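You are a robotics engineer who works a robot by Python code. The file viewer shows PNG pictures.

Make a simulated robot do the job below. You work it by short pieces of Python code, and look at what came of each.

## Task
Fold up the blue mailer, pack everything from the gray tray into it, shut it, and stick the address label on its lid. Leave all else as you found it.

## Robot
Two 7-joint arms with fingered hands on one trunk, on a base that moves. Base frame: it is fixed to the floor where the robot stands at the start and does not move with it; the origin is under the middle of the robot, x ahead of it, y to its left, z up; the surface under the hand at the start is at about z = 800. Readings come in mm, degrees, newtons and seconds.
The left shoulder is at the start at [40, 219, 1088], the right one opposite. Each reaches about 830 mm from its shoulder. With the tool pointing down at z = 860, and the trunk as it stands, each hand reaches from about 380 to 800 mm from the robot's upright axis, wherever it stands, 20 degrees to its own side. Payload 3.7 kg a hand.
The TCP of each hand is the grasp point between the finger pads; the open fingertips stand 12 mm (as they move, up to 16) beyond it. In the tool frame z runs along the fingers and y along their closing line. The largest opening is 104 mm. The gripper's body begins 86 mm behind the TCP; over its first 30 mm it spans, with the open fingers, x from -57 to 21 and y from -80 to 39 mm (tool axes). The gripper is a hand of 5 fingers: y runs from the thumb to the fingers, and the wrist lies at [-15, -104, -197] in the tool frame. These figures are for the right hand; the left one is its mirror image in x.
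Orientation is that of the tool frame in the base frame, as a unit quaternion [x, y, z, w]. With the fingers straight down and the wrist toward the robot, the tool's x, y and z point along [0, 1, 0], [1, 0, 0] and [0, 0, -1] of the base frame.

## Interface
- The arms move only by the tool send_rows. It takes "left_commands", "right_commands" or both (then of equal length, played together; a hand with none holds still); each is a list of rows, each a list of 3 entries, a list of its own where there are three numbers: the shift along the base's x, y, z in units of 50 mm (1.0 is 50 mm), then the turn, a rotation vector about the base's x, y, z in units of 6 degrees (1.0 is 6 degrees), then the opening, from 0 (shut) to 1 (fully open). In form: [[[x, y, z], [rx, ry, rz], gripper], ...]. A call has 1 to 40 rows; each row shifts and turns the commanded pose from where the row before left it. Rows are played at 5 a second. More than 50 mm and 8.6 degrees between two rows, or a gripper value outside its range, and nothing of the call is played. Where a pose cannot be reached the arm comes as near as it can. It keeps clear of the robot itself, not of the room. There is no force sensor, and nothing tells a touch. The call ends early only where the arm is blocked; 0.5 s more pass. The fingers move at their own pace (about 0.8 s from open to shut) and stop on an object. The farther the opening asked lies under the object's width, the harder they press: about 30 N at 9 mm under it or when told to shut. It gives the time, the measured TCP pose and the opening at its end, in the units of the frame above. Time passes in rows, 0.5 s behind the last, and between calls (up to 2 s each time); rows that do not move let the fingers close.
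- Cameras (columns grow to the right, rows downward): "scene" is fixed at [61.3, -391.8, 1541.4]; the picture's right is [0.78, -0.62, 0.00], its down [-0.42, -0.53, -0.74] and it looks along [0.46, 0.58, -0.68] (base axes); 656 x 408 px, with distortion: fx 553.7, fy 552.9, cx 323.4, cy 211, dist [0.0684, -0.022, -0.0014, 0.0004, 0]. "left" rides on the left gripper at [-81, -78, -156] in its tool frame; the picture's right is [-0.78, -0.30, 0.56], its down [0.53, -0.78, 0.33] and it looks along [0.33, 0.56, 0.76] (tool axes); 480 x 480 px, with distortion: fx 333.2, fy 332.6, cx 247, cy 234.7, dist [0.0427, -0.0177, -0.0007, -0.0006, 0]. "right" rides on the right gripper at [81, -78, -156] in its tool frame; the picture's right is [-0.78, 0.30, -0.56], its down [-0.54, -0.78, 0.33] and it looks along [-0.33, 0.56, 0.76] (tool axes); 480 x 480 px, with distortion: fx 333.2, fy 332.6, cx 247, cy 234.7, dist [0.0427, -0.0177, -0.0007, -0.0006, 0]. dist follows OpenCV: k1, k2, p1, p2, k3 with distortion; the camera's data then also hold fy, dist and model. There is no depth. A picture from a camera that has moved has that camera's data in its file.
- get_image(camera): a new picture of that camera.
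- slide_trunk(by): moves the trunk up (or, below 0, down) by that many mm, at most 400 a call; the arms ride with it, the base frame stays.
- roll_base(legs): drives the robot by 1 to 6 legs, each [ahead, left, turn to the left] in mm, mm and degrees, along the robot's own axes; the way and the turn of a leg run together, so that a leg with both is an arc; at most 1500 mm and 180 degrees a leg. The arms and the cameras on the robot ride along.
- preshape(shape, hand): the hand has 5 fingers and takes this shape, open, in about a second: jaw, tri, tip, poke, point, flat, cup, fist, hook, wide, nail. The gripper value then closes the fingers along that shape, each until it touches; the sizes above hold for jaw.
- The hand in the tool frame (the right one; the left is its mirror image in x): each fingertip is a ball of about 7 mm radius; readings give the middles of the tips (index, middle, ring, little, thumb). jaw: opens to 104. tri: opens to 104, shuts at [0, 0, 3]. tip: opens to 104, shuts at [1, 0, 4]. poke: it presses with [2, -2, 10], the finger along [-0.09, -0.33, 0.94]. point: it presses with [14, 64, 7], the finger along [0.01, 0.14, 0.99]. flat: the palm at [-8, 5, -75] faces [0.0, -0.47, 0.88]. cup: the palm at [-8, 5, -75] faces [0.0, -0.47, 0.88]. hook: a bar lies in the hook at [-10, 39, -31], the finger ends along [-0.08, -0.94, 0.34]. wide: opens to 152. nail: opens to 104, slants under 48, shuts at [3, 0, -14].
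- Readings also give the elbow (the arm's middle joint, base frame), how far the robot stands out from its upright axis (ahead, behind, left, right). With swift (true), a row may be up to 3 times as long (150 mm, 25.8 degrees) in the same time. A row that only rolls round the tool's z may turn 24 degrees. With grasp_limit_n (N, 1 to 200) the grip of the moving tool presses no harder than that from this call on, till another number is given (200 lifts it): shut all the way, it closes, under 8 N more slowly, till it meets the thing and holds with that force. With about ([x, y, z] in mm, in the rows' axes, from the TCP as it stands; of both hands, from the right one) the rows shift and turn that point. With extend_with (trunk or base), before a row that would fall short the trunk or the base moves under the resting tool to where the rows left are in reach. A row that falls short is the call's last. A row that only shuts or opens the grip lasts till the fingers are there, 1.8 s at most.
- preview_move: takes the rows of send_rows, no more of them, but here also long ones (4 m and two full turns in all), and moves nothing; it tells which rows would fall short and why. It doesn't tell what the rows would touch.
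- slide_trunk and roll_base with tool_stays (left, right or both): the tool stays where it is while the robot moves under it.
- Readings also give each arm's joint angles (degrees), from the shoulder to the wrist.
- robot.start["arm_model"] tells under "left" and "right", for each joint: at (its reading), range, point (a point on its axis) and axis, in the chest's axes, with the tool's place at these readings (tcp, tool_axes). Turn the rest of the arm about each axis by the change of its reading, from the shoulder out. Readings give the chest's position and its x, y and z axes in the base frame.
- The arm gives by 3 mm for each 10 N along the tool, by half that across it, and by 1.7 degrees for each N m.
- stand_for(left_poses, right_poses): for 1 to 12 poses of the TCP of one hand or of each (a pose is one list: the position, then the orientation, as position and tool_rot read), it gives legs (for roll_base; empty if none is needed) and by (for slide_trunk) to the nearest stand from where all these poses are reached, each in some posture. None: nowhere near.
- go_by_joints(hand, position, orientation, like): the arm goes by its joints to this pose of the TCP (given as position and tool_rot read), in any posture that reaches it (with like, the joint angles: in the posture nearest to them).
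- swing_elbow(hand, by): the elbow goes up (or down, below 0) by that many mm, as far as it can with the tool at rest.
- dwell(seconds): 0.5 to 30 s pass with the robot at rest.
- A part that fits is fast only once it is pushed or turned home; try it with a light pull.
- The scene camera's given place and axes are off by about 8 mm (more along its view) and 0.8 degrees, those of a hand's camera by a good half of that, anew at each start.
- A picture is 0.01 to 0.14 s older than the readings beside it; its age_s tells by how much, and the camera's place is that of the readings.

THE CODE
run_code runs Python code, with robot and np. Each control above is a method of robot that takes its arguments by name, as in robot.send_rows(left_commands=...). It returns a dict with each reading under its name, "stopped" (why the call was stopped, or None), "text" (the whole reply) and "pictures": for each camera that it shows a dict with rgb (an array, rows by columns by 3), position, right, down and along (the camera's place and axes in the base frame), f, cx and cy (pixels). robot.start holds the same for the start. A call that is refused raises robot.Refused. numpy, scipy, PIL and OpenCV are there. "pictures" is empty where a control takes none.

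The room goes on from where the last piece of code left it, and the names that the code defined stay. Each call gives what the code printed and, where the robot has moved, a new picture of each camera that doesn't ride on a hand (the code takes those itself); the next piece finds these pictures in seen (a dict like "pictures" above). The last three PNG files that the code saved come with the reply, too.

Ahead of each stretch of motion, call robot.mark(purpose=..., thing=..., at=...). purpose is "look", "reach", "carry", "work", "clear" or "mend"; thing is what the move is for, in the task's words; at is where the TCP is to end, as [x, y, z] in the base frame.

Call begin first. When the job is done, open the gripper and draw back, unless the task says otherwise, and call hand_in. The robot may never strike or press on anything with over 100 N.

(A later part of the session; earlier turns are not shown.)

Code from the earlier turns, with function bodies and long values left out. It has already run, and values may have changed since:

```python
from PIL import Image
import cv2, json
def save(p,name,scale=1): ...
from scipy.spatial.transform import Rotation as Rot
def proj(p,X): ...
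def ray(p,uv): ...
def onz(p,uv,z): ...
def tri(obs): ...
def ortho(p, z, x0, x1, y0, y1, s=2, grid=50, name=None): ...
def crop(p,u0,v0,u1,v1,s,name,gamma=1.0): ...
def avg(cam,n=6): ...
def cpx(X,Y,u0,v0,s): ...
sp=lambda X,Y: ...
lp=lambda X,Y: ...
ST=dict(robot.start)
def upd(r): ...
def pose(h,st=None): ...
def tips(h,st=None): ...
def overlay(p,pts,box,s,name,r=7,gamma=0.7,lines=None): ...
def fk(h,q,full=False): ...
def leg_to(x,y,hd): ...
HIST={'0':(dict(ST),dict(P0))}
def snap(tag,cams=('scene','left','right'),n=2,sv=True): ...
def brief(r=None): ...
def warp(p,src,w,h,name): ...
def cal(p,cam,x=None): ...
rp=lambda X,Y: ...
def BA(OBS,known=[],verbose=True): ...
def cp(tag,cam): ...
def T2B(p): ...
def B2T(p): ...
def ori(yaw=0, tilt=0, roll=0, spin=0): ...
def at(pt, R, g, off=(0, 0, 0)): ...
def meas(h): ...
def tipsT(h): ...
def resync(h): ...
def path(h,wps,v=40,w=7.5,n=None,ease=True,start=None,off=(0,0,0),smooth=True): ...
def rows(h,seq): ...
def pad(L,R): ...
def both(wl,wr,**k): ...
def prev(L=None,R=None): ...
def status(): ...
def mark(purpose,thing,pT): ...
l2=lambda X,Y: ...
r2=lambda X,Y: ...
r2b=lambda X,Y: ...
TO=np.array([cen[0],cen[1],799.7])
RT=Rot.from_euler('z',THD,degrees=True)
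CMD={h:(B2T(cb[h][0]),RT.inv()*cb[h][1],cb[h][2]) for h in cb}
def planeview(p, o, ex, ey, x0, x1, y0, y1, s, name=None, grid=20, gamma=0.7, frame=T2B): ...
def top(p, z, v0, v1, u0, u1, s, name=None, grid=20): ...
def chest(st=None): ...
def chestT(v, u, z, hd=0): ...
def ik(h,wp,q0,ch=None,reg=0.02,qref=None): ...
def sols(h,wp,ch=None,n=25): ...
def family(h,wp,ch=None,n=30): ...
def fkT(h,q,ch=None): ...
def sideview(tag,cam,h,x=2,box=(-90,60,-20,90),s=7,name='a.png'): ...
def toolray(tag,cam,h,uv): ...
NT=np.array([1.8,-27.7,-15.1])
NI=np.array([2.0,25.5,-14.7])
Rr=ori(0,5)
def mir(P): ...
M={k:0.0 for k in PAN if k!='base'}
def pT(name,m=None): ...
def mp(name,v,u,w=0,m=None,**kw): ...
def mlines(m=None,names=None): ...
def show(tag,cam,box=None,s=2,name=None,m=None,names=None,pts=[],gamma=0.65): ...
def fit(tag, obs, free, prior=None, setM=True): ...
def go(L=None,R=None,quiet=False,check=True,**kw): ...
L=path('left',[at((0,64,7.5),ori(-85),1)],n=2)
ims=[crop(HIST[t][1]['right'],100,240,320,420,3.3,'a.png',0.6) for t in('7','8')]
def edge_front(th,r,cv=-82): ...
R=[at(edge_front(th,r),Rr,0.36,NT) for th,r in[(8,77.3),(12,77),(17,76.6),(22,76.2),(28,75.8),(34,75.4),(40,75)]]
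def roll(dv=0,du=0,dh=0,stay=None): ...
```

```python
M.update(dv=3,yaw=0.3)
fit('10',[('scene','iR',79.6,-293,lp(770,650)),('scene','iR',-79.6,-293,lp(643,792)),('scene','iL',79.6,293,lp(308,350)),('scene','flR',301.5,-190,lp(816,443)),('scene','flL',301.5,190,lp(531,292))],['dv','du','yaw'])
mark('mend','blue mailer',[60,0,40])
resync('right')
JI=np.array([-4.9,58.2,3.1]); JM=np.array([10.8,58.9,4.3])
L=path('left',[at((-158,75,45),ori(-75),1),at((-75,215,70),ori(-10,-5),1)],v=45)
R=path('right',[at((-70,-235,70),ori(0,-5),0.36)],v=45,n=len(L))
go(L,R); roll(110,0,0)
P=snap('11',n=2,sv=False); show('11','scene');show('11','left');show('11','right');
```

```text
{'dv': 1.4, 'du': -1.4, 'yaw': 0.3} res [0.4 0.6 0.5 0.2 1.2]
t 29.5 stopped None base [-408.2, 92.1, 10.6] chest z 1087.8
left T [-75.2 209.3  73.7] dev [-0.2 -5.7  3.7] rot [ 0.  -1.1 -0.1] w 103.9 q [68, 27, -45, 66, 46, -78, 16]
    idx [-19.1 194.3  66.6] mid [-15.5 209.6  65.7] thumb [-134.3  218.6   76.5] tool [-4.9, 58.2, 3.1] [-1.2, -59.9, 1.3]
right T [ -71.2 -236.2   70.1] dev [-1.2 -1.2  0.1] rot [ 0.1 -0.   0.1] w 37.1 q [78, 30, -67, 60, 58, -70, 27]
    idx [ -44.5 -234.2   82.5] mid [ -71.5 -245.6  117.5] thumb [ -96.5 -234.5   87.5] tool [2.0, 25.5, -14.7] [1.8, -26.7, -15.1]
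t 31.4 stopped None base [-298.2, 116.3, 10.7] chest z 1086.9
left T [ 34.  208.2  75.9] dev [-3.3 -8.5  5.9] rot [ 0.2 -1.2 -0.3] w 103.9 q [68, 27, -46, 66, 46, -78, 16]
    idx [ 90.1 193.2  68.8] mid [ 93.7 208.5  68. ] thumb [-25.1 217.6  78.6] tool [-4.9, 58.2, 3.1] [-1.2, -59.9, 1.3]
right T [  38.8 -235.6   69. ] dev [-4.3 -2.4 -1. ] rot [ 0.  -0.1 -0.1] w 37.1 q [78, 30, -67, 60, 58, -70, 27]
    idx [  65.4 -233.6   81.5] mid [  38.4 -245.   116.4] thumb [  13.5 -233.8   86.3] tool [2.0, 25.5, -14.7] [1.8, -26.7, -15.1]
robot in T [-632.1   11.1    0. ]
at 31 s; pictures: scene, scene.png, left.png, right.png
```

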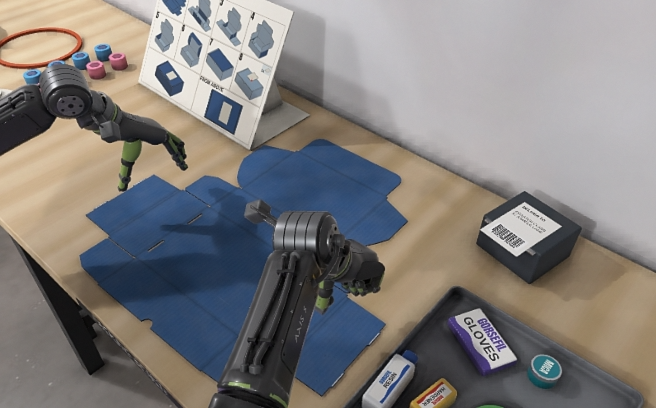

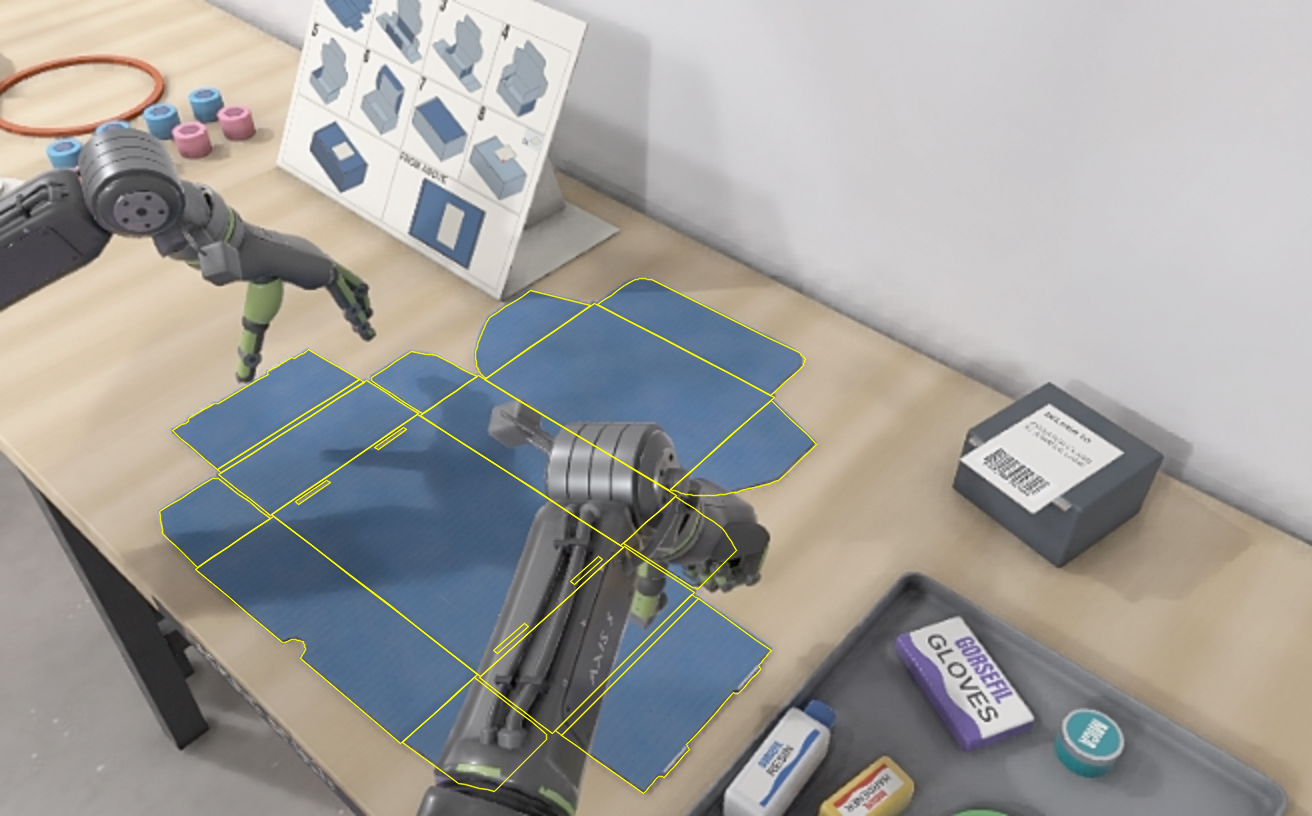

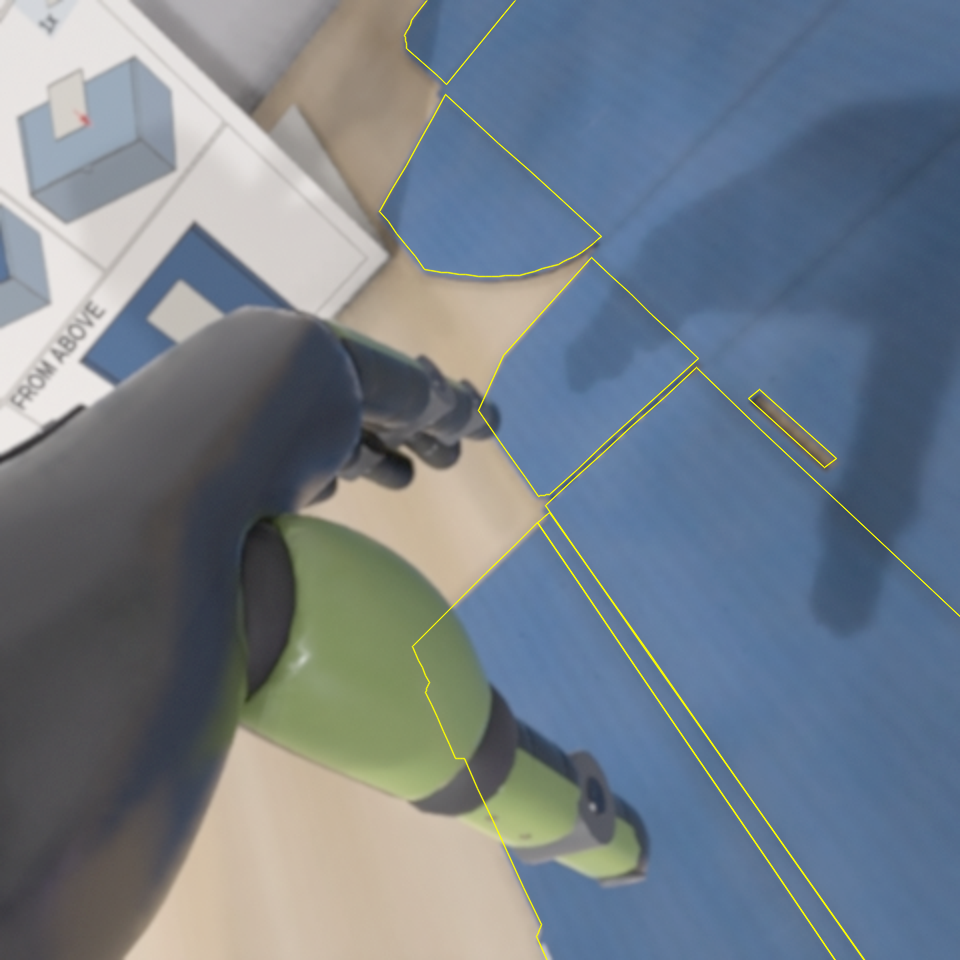

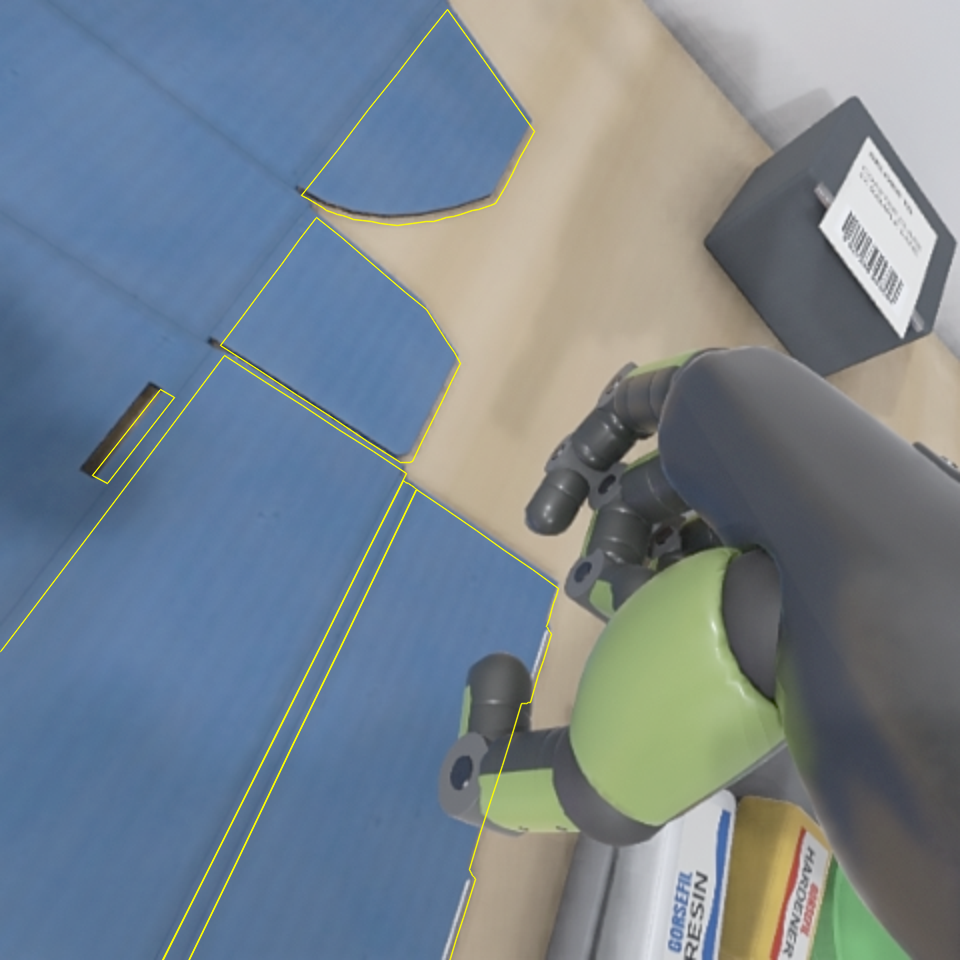

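```python
resync('left');resync('right')
mark('carry','blue mailer',[0,-245,0])
Rl=ori(0,-5); Rr=ori(0,-5)
wl=[at((98,248,30),Rl,1,JM),at((98,248,7),Rl,1,JM)]; wr=[at((98,-245,30),Rr,0.36,NI),at((98,-245,6.3),Rr,0.36,NI)]
L,R=both(wl,wr,v=25); go(L,R)
wl=[at((40,248,7),Rl,1,JM)]; wr=[at((40,-245,6.3),Rr,0.36,NI)]
L,R=both(wl,wr,v=12); go(L,R)
P=snap('12',n=2,sv=False); M.update(dv=-47); show('12','scene');show('12','left');show('12','right');
```

```text
t 32.8 stopped None base [-298.2, 116.3, 10.7] chest z 1088.4
left T [ 39.  239.7  16.4] dev [-0.7  2.5 -0. ] rot [-0.2 -0.3 -0.2] w 103.9 q [63, 27, -46, 63, 41, -74, 23]
    idx [ 96.7 234.5   8.5] mid [ 97.6 250.1   7.5] thumb [-20.8 238.8  20.1] tool [-4.9, 58.2, 3.1] [-1.2, -59.9, 1.3]
right T [  71.2 -245.8   -3.3] dev [-0.1  1.2  2.8] rot [ 0.  -0.1 -0. ] w 37.2 q [74, 20, -66, 38, 58, -58, 16]
    idx [  97.8 -243.8    9.2] mid [  70.8 -255.1   44.1] thumb [  45.9 -244.    14. ] tool [2.0, 25.5, -14.7] [1.8, -26.7, -15.1]
t 34.7 stopped None base [-298.2, 116.4, 10.7] chest z 1089.7
left T [-17.7 238.5  18.3] dev [0.6 1.3 1.9] rot [-0.  -0.4 -0.3] w 103.9 q [55, 35, -44, 82, 40, -79, 31]
    idx [ 40.8 232.6  10.7] mid [ 41.9 249.1   9.5] thumb [-77.5 237.5  21.8] tool [-5.6, 58.9, 2.9] [-1.2, -59.9, 1.3]
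right T [  14.3 -246.4   -5.5] dev [1.  0.6 0.6] rot [-0.2 -0.4 -0.2] w 38.0 q [69, 34, -68, 66, 54, -64, 31]
    idx [  40.9 -244.5    7.1] mid [  13.6 -255.6   41.9] thumb [ -11.1 -244.5   11.7] tool [2.0, 25.5, -14.7] [1.8, -26.7, -15.1]
at 35 s; pictures: scene, scene.png, left.png, right.png
```

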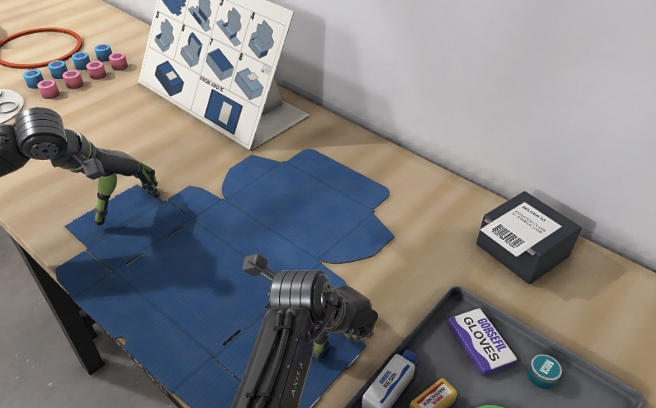

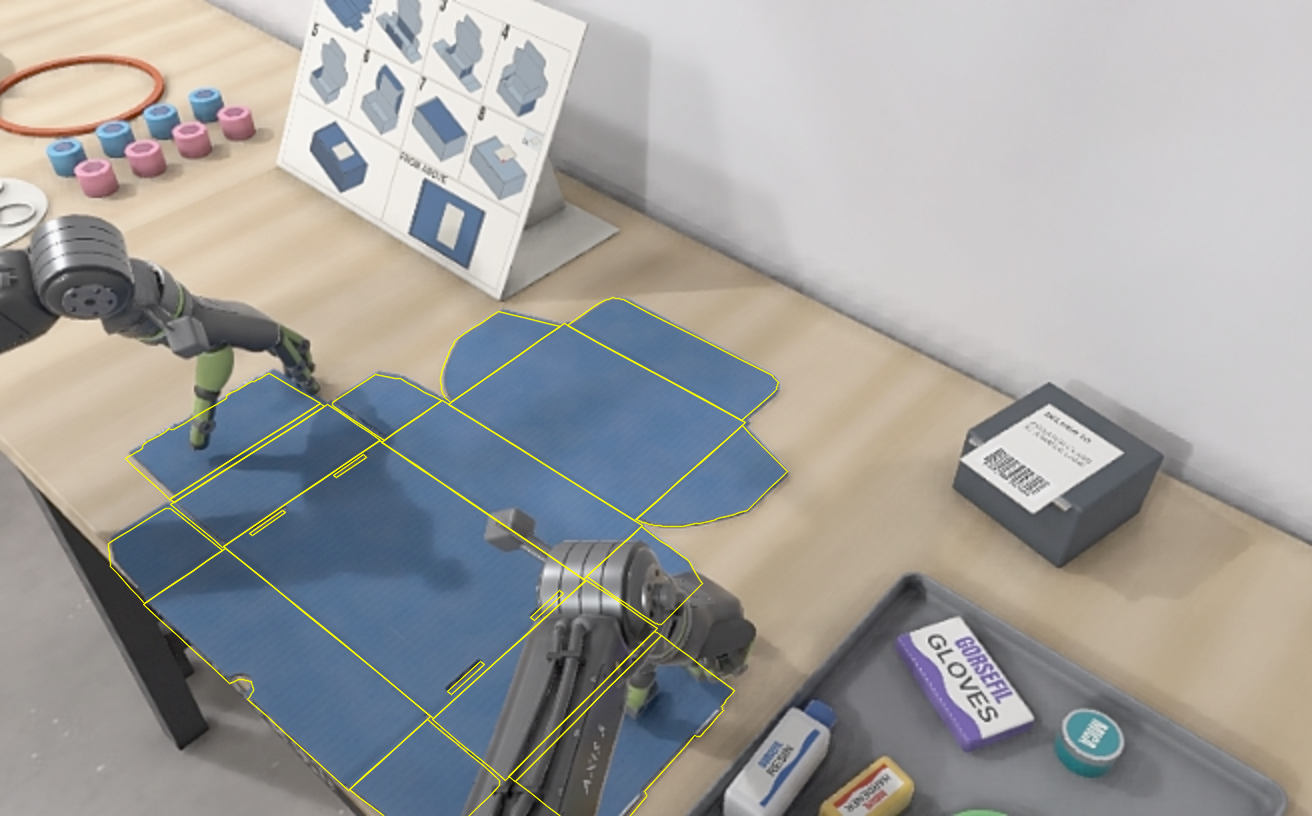

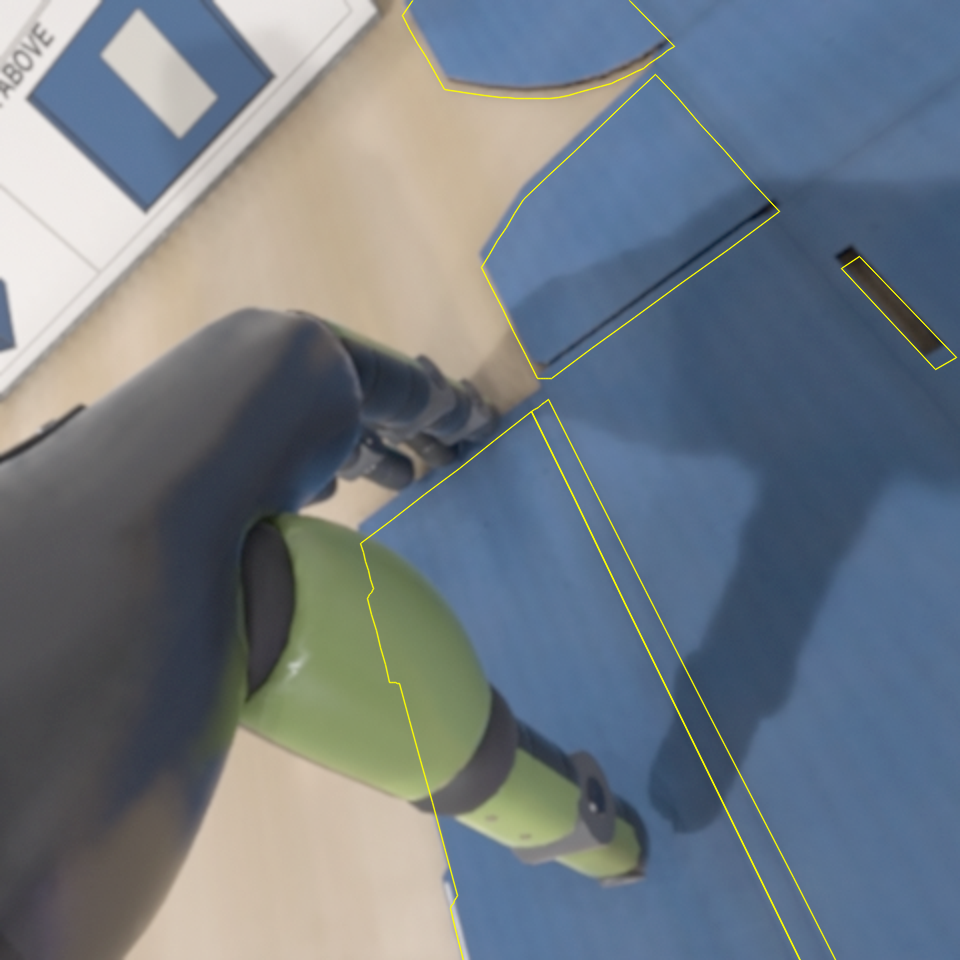

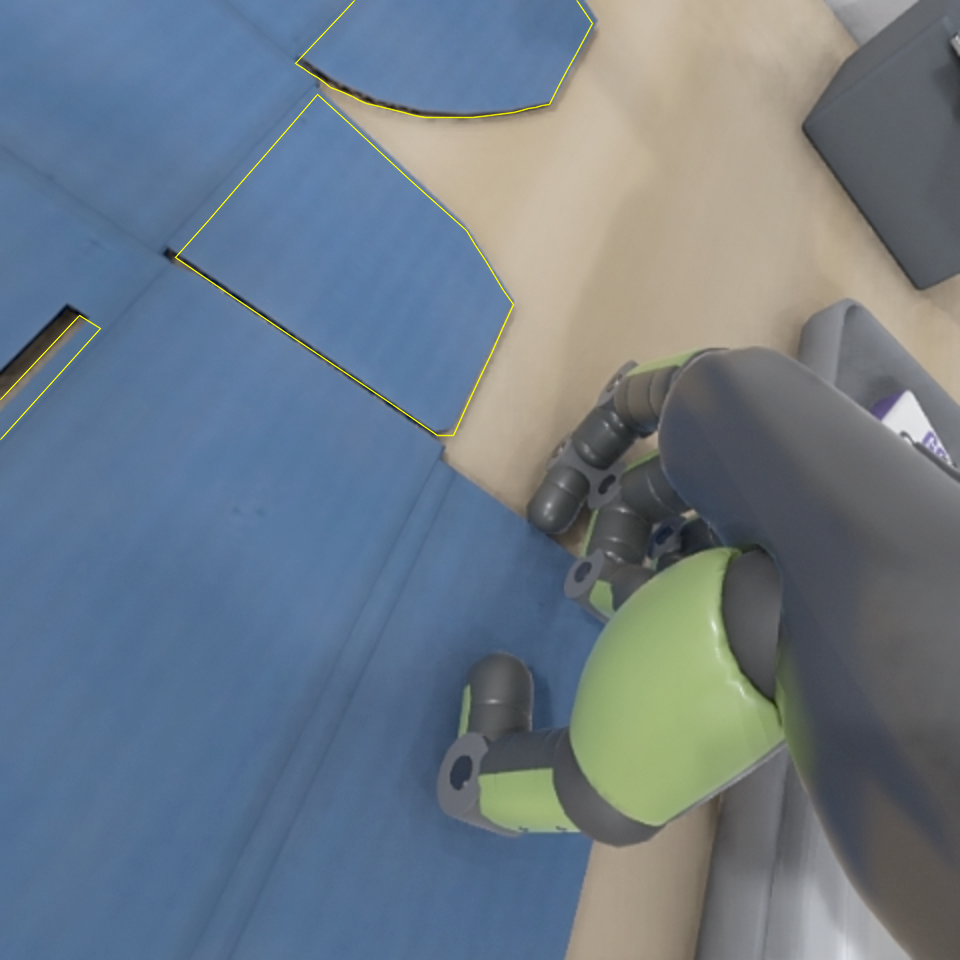

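```python
for t,c,uv in [('0','scene',lp(2,437)),('0','scene',lp(358,815)),('1','scene',lp(120,562)),('1','right',lp(2,801)),('1','right',lp(380,957)),('1','left',lp(672,958)),('1','left',lp(957,878))]:
    print(np.round(B2T(onz(cp(t,c),[uv],798)[0])),end=' ')
print()
mark('carry','blue mailer',[-100,-245,0])
roll(-110,0,0)
P=snap('13',n=2,sv=False); M.update(dv=-155,du=0,yaw=0); show('13','scene');show('13','left');show('13','right');
```

```text
[-185.  405.   -2.] [-216. -151.   -2.] [-198.  184.   -2.] [-207.  -53.   -2.] [-220. -263.   -2.] [-182.  441.   -2.] [-190.  286.   -2.] 
t 36.5 stopped None base [-406.8, 91.4, 10.6] chest z 1089.6
left T [-126.7  239.    17.1] dev [2.6 4.6 0.7] rot [-0.1 -0.2 -0.1] w 103.8 q [55, 35, -44, 82, 40, -79, 31]
    idx [-68.3 233.3   9.3] mid [-67.1 249.8   8.1] thumb [-186.5  238.    20.8] tool [-5.6, 58.9, 2.9] [-1.2, -59.9, 1.3]
right T [ -95.6 -247.4   -5.3] dev [3.  2.4 0.8] rot [-0.1 -0.3 -0.1] w 37.5 q [69, 34, -68, 66, 54, -64, 31]
    idx [ -69.2 -245.8    7.4] mid [ -96.2 -256.6   42.1] thumb [-121.  -245.5   11.9] tool [1.7, 25.3, -14.8] [1.8, -26.7, -15.1]
robot in T [-743.5    9.5    0. ]
at 36 s; pictures: scene, scene.png, left.png, right.png
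```

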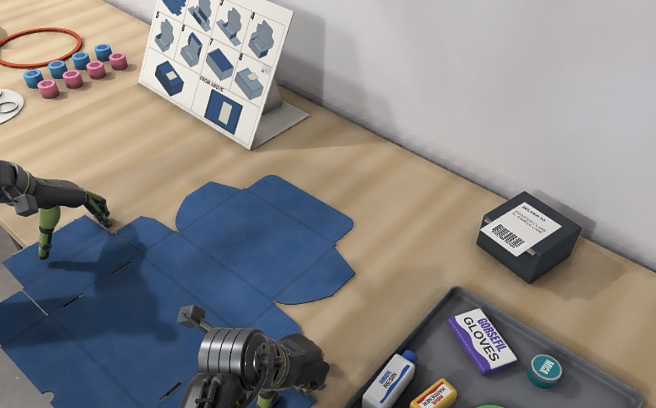

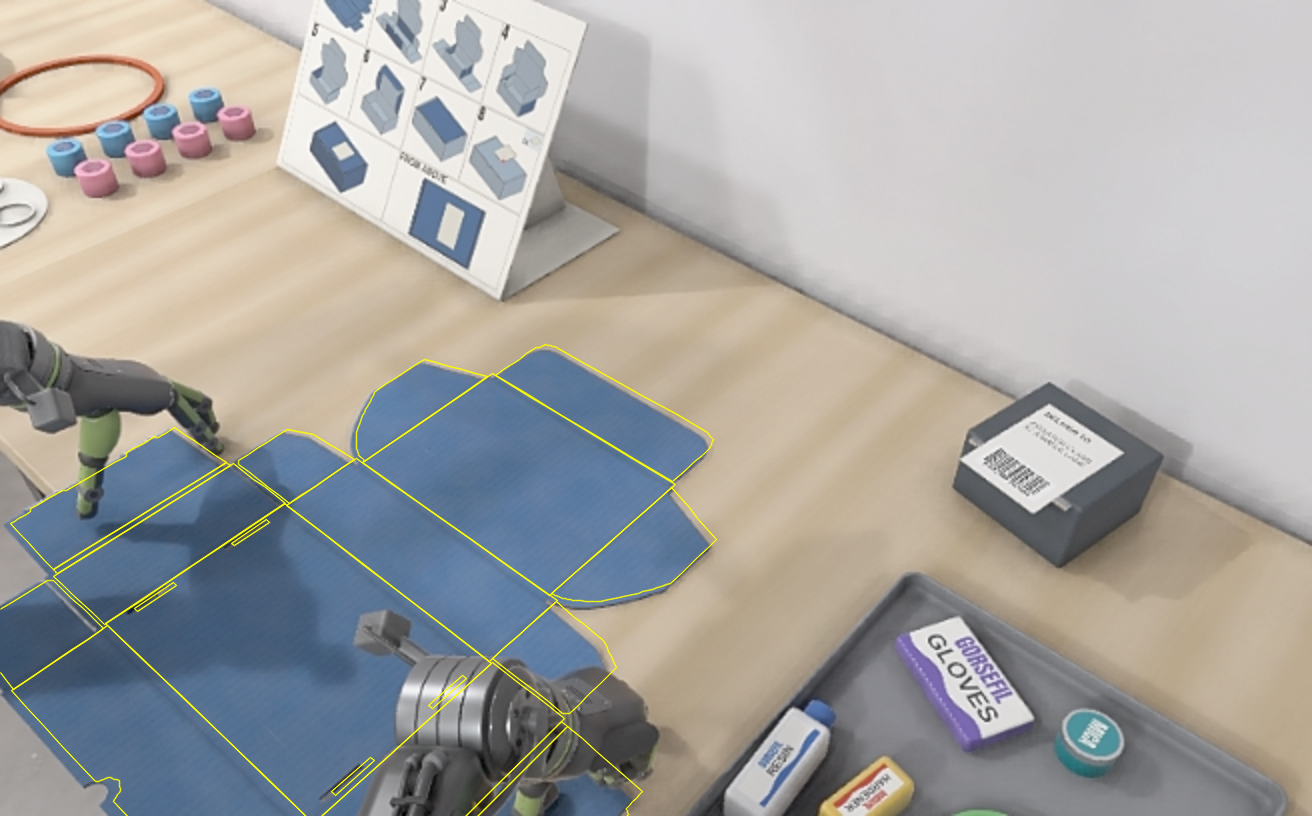

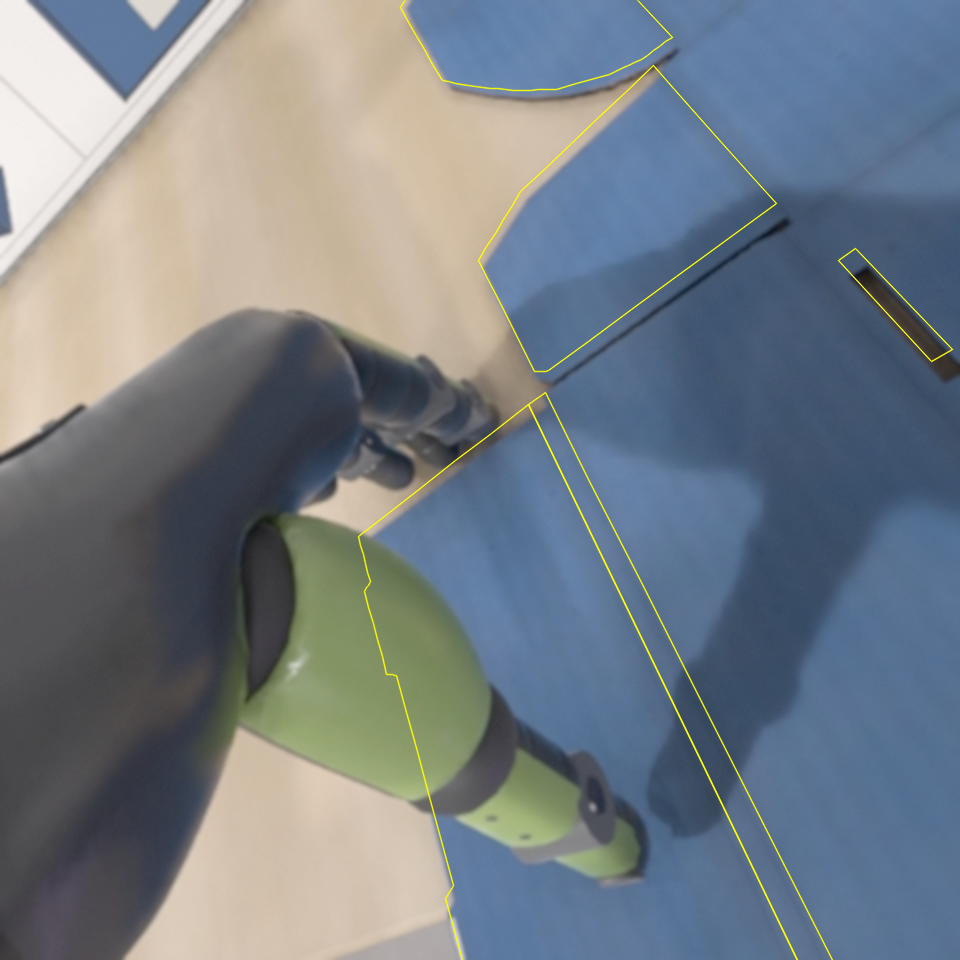

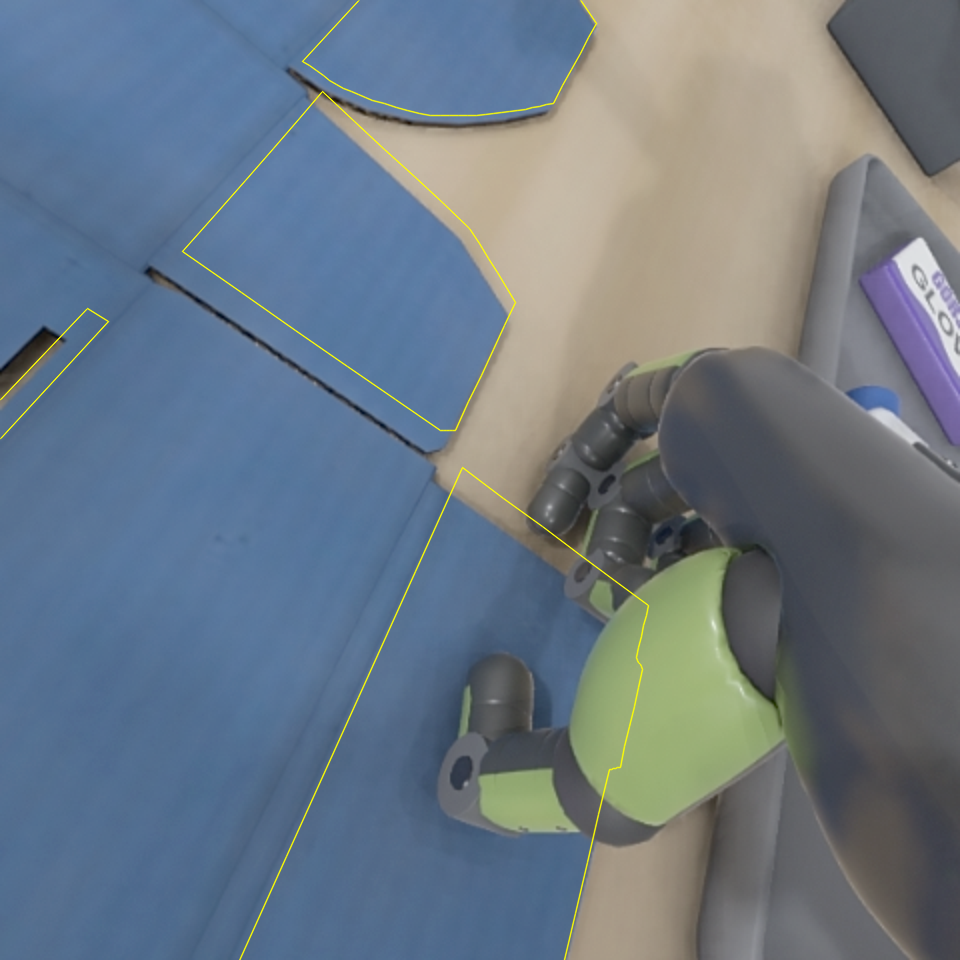

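```python
fit('13',[('right','base',87.5,-130,lp(148,270)),('right','base',63,-123.5,lp(46,327)),('right','sR',86.5,-210,lp(433,464)),('right','flR',238.5,-190,lp(551,112)),('left','base',87.5,130,lp(788,221)),('left','flL',238.5,190,lp(449,86)),('scene','iL',-79.6,293,lp(5,526)),('scene','flR',301.5,-190,lp(711,545)),('scene','front',-163.5,11.5,lp(81,789))],['dv','du','yaw','front'])
def overlay(p,pts,box,s,name,r=7,gamma=0.7,lines=None):
    im=crop(p,*box,s,name,gamma); im=np.ascontiguousarray(im)
    f=lambda X:(proj(p,X)-np.array(box[:2])+0.5)*s-0.5
    for X in pts:
        uv=f(X)[0]; d=(np.array(X)-p['position'])@p['along']
        if d>10: cv2.circle(im,(int(uv[0]),int(uv[1])),max(1,int(r*p['f']/d*s)),(255,0,0),1)
    for L in (lines or []):
        uv=f(np.array(L))
        for a,b in zip(uv[:-1],uv[1:]):
            if np.all(np.abs(np.r_[a,b])<9000): cv2.line(im,tuple(np.round(a).astype(int).tolist()),tuple(np.round(b).astype(int).tolist()),(255,255,0),1,cv2.LINE_AA)
    Image.fromarray(im).save(name); return im
resync('left');resync('right')
ev=M['dv']-163.5
mark('reach','blue mailer front wall',[ev+10,-60,0])
wl=[at((-120,230,50),ori(-10,-3),1),at((M['dv']+4,80,45),ori(-80),1),at((M['dv']+4,66,9.5),ori(-85),1)]
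Rr=ori(8,32)
wr=[at((-110,-240,50),ori(0,0),0.36,NT),at((ev-16,-70,45),ori(8,28),0.36,NT),at((ev-16,-60,-13),Rr,0.36,NT)]
L,R=both(wl,wr,v=40); go(L,R)
P=snap('14',n=2,sv=False); show('14','scene');show('14','left');show('14','right');
```

```text
{'dv': -162.1, 'du': 2.7, 'yaw': -0.5, 'front': -2.3} res [2.6 2.6 1.7 2.8 3.6 2.6 1.7 0.6 1.8]
t 40.4 stopped None base [-406.9, 91.4, 10.6] chest z 1089.3
left T [-158.4   62.8   14.3] dev [-0.3 -3.2  4.8] rot [-1.1 -0.3 -0.2] w 103.5 q [63, 16, -46, 58, 80, -81, -56]
    idx [-159.     3.6   12.5] mid [-142.2    5.6   11.7] thumb [-162.4  122.7   11.2] tool [-5.6, 58.9, 2.9] [1.0, -60.1, 2.0]
right T [-309.1  -58.1  -10.3] dev [ 1.  -0.7  0.8] rot [-0.   0.3 -0.1] w 37.3 q [42, 37, -84, 128, -22, -80, 82]
    idx [-294.5  -55.    14.8] mid [-336.1  -71.2   27.5] thumb [-339.8  -60.5  -11.2] tool [1.1, 25.9, -13.5] [1.8, -26.6, -15.4]
at 40 s; pictures: scene, scene.png, left.png, right.png
```

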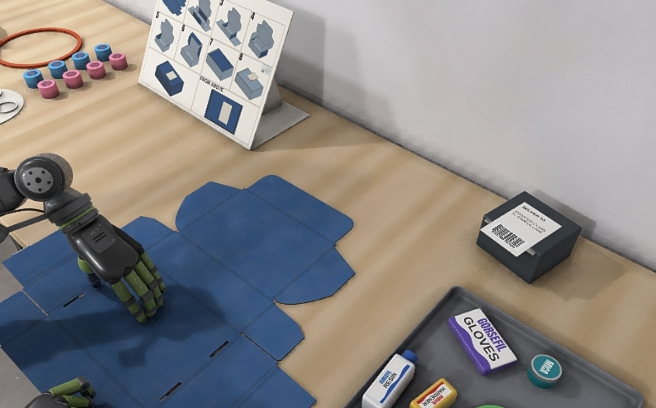

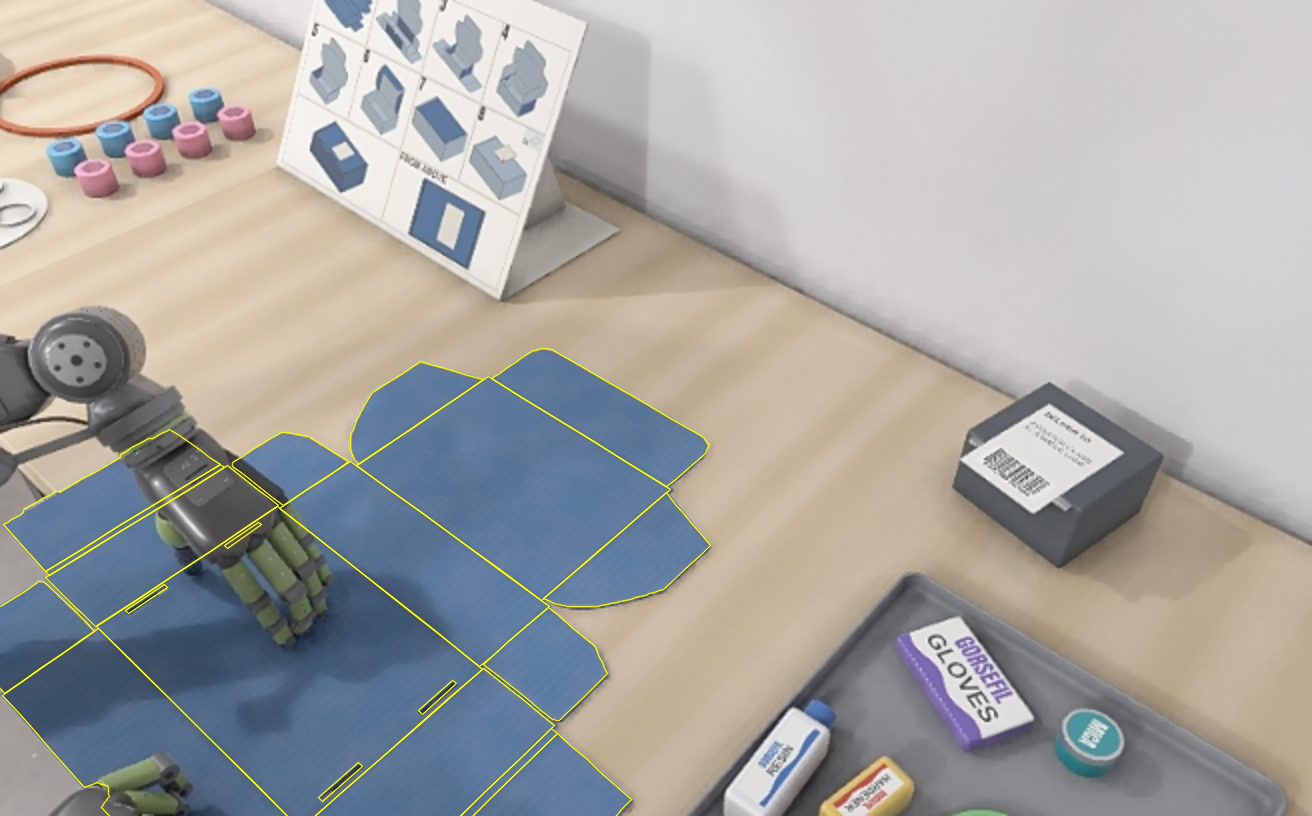

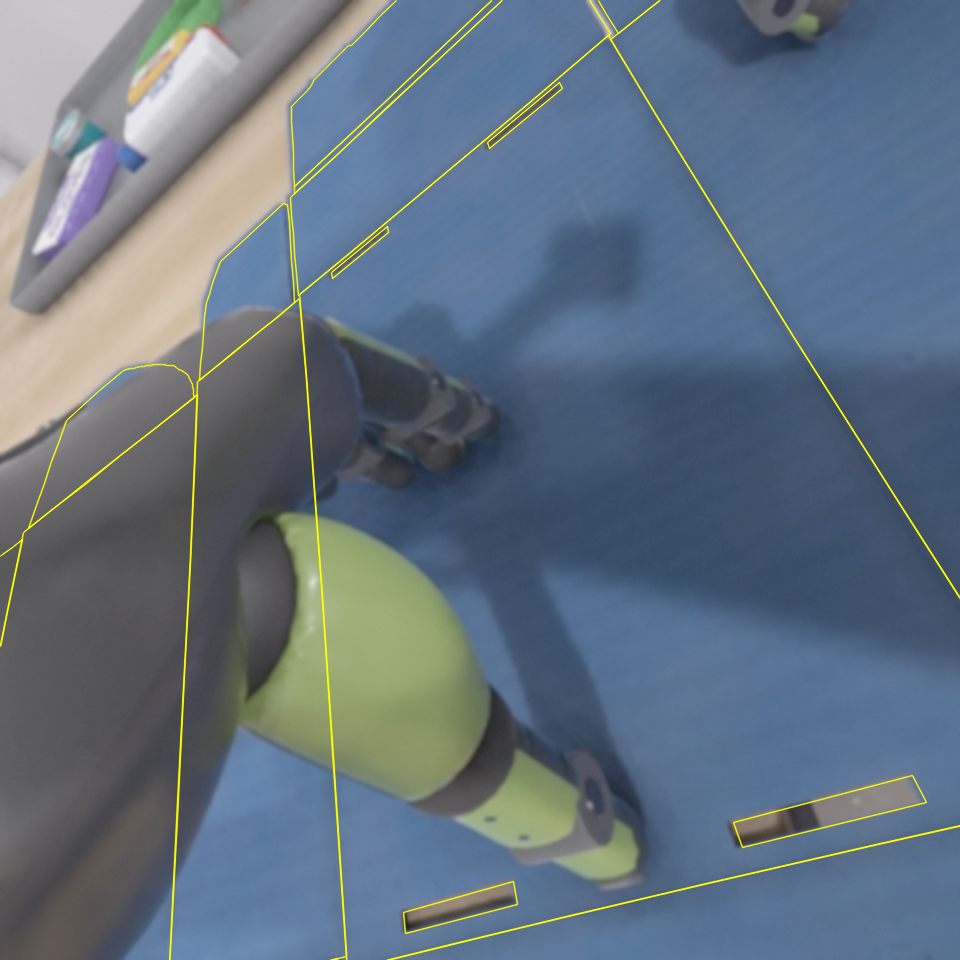

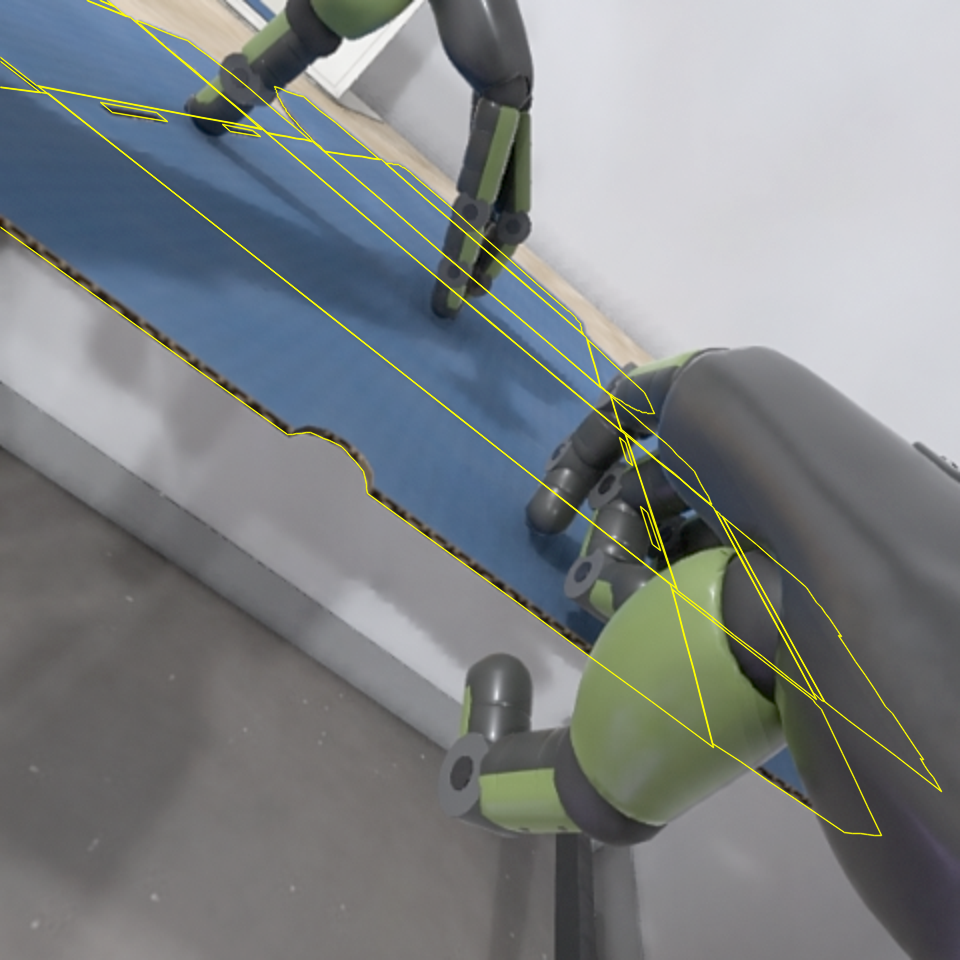

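```python
M['front']=0
mark('work','blue mailer front wall',[-190,-60,50])
def fw(th,r=68,u=-62,w=-8.5): return mp('front',-85.5-r,u,w,front=th)
seq=[at(fw(-3,70),ori(8,32),0.36,NT)]
for th in np.arange(6,126,8.5): seq.append(at(fw(th,69 if th<60 else 67),ori(8,max(0,32-0.35*th)),0.36,NT))
R=path('right',[seq[0]],v=10,off=NT,ease=False)+seq[1:]
go(None,R)
P=snap('15',n=2,sv=False); M['front']=125; show('15','scene');show('15','left');show('15','right');
```

```text
t 44.5 stopped None base [-406.9, 91.4, 10.6] chest z 1090.3
left T [-157.7   61.8   14. ] dev [ 0.4 -4.2  4.5] rot [-1.2 -0.4 -0.1] w 95.0 q [63, 16, -46, 58, 80, -80, -56]
    idx [-158.2    2.6   12.3] mid [-142.     4.4   11.7] thumb [-163.   116.9   11. ] tool [-5.6, 58.9, 2.9] [-0.6, -55.4, 1.8]
right T [-189.8  -56.5   47.1] dev [-0.8  0.2  1.4] rot [ 0.2 -0.1 -0. ] w 37.1 q [66, 25, -66, 96, 40, -82, 53]
    idx [-164.3  -51.9   60.7] mid [-193.   -66.5   94.3] thumb [-215.9  -58.9   62.7] tool [1.1, 25.9, -13.5] [1.3, -26.1, -15.7]
at 45 s; pictures: scene, scene.png, left.png, right.png
```

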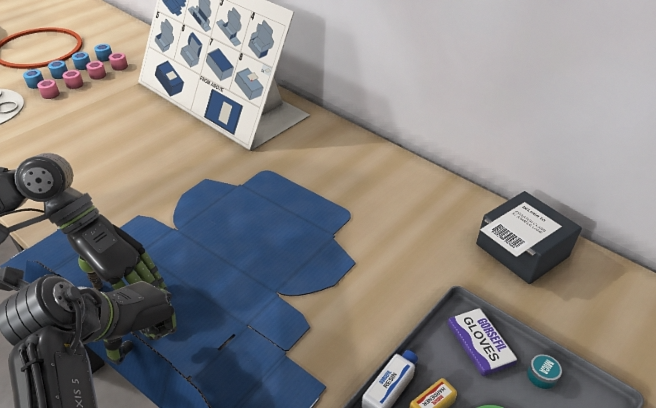

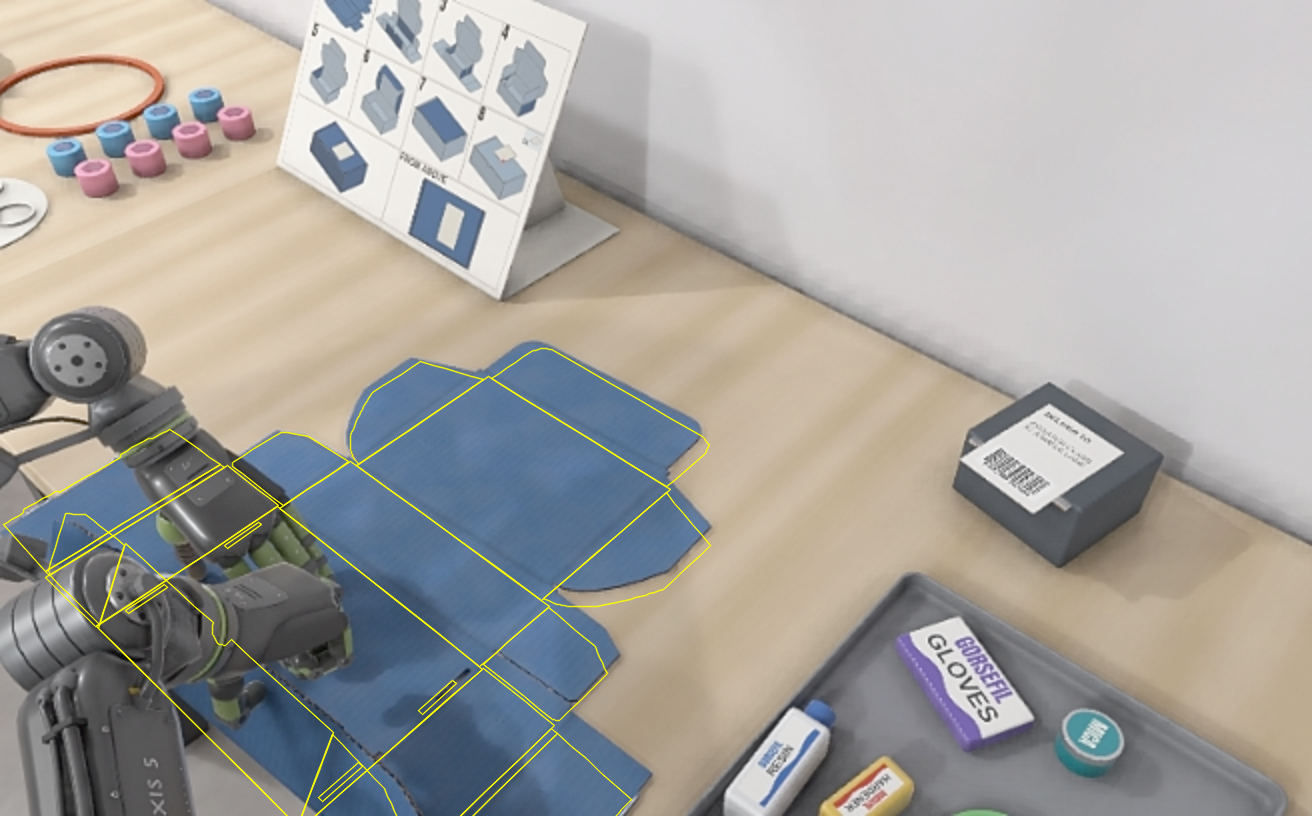

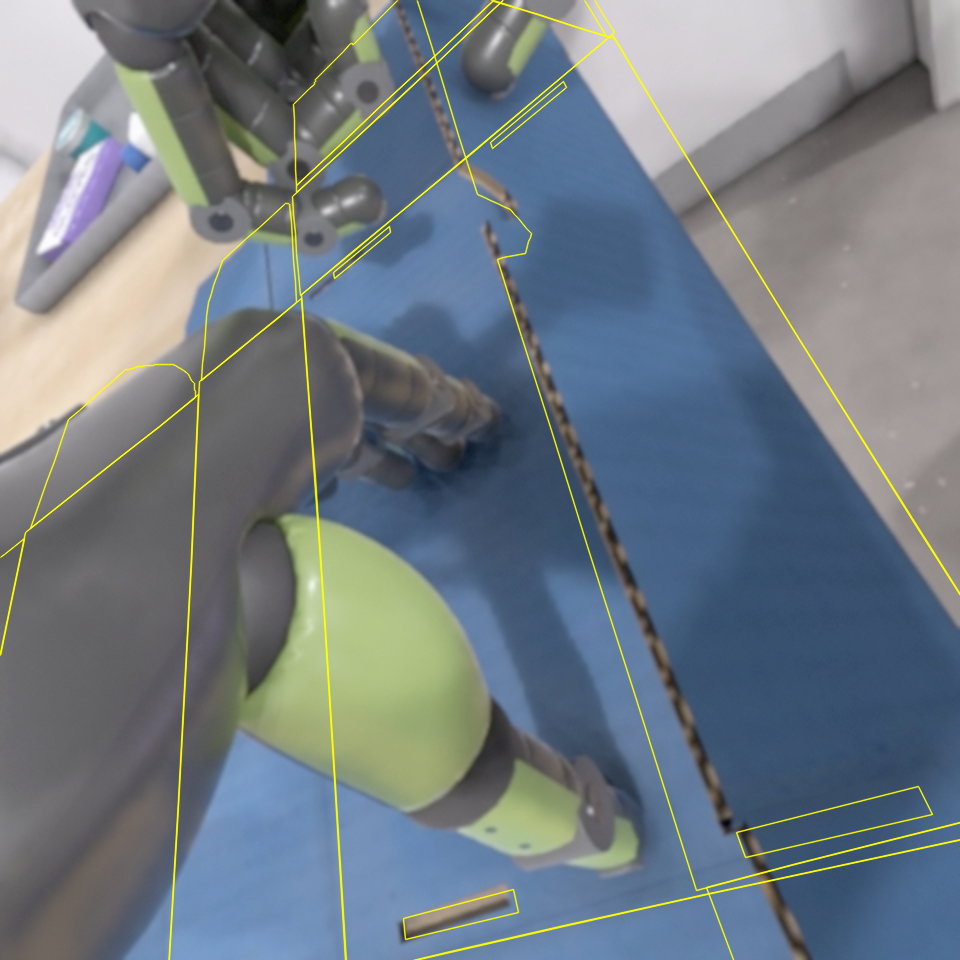

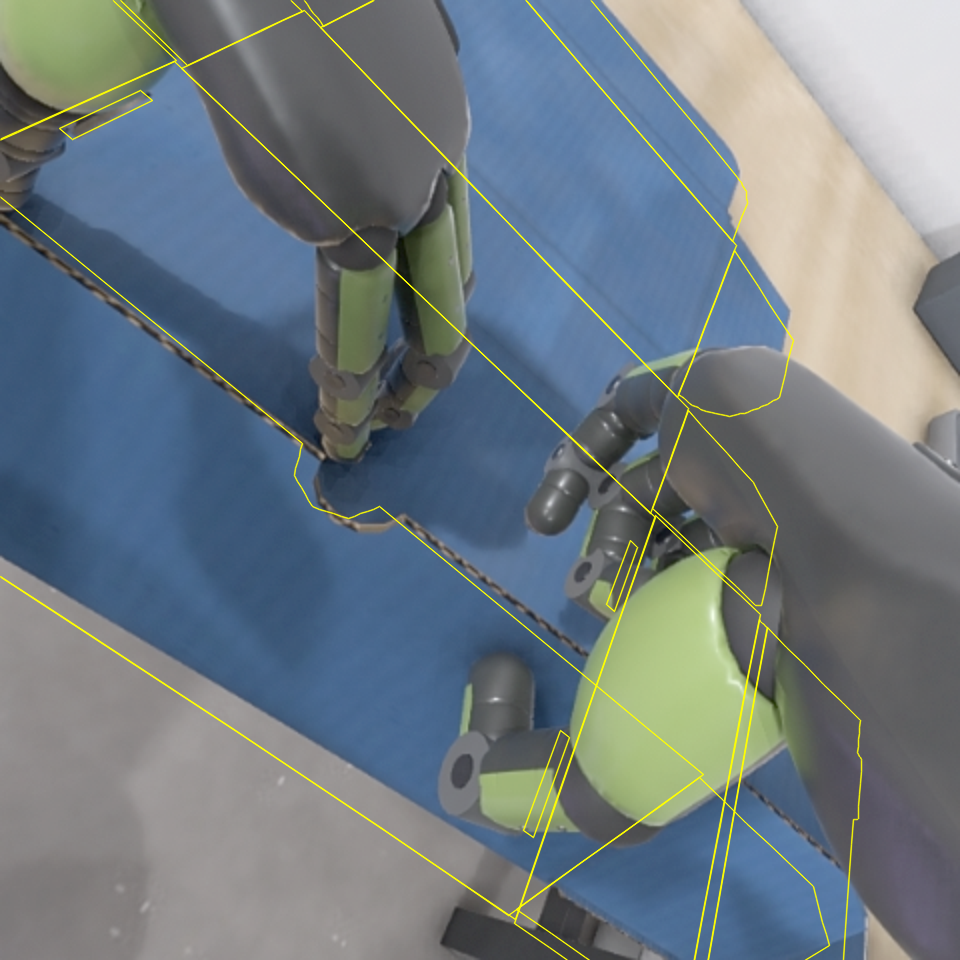

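```python
fit('15',[('scene','flR',301.5,-190,lp(712,526)),('scene','flL',301.5,190,lp(412,358)),('scene','iR',79.6,-293,lp(652,775)),('scene','eBR',146,-210,lp(621,657)),('left','base',63,126,lp(402,930)),('left','front',-163.5,11.5,lp(487,224)),('left','front',-163.5,129.5,lp(728,828)),('right','front',-163.5,11.5,lp(322,456)),('right','front',-163.5,-11.5,lp(402,518))],['dv','du','yaw','front'])
mark('clear','blue mailer front wall',[-250,-60,60])
seq=[at(fw(th,67),ori(8,0),0.36,NT) for th in(105,92,80,68)]
go(None,seq)
P=snap('16',n=2,sv=False); M['front']=80; show('16','scene');show('16','left');show('16','right');
```

```text
{'dv': -154.8, 'du': 0.1, 'yaw': 2.2, 'front': 116.7} res [1.2 0.7 1.8 2.  0.9 1.4 0.5 0.2 0.9]
t 46.2 stopped None base [-406.8, 91.4, 10.6] chest z 1090.1
left T [-158.1   62.    13.7] dev [ 0.  -4.   4.2] rot [-1.  -0.7 -0.1] w 99.0 q [62, 16, -46, 59, 79, -80, -56]
    idx [-158.6    2.8   11.8] mid [-142.3    4.6   11.3] thumb [-163.8  121.1   10.9] tool [-5.6, 58.9, 2.9] [-0.7, -59.4, 1.7]
right T [-242.5  -64.5   46.2] dev [ 0.7 -0.1  1.4] rot [-0.1  0.1 -0. ] w 36.8 q [64, 30, -67, 110, 38, -88, 60]
    idx [-217.   -59.8   59.7] mid [-245.5  -74.3   93.4] thumb [-268.3  -66.6   60.4] tool [1.1, 25.9, -13.5] [1.5, -25.9, -14.2]
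at 46 s; pictures: scene, scene.png, left.png, right.png
```

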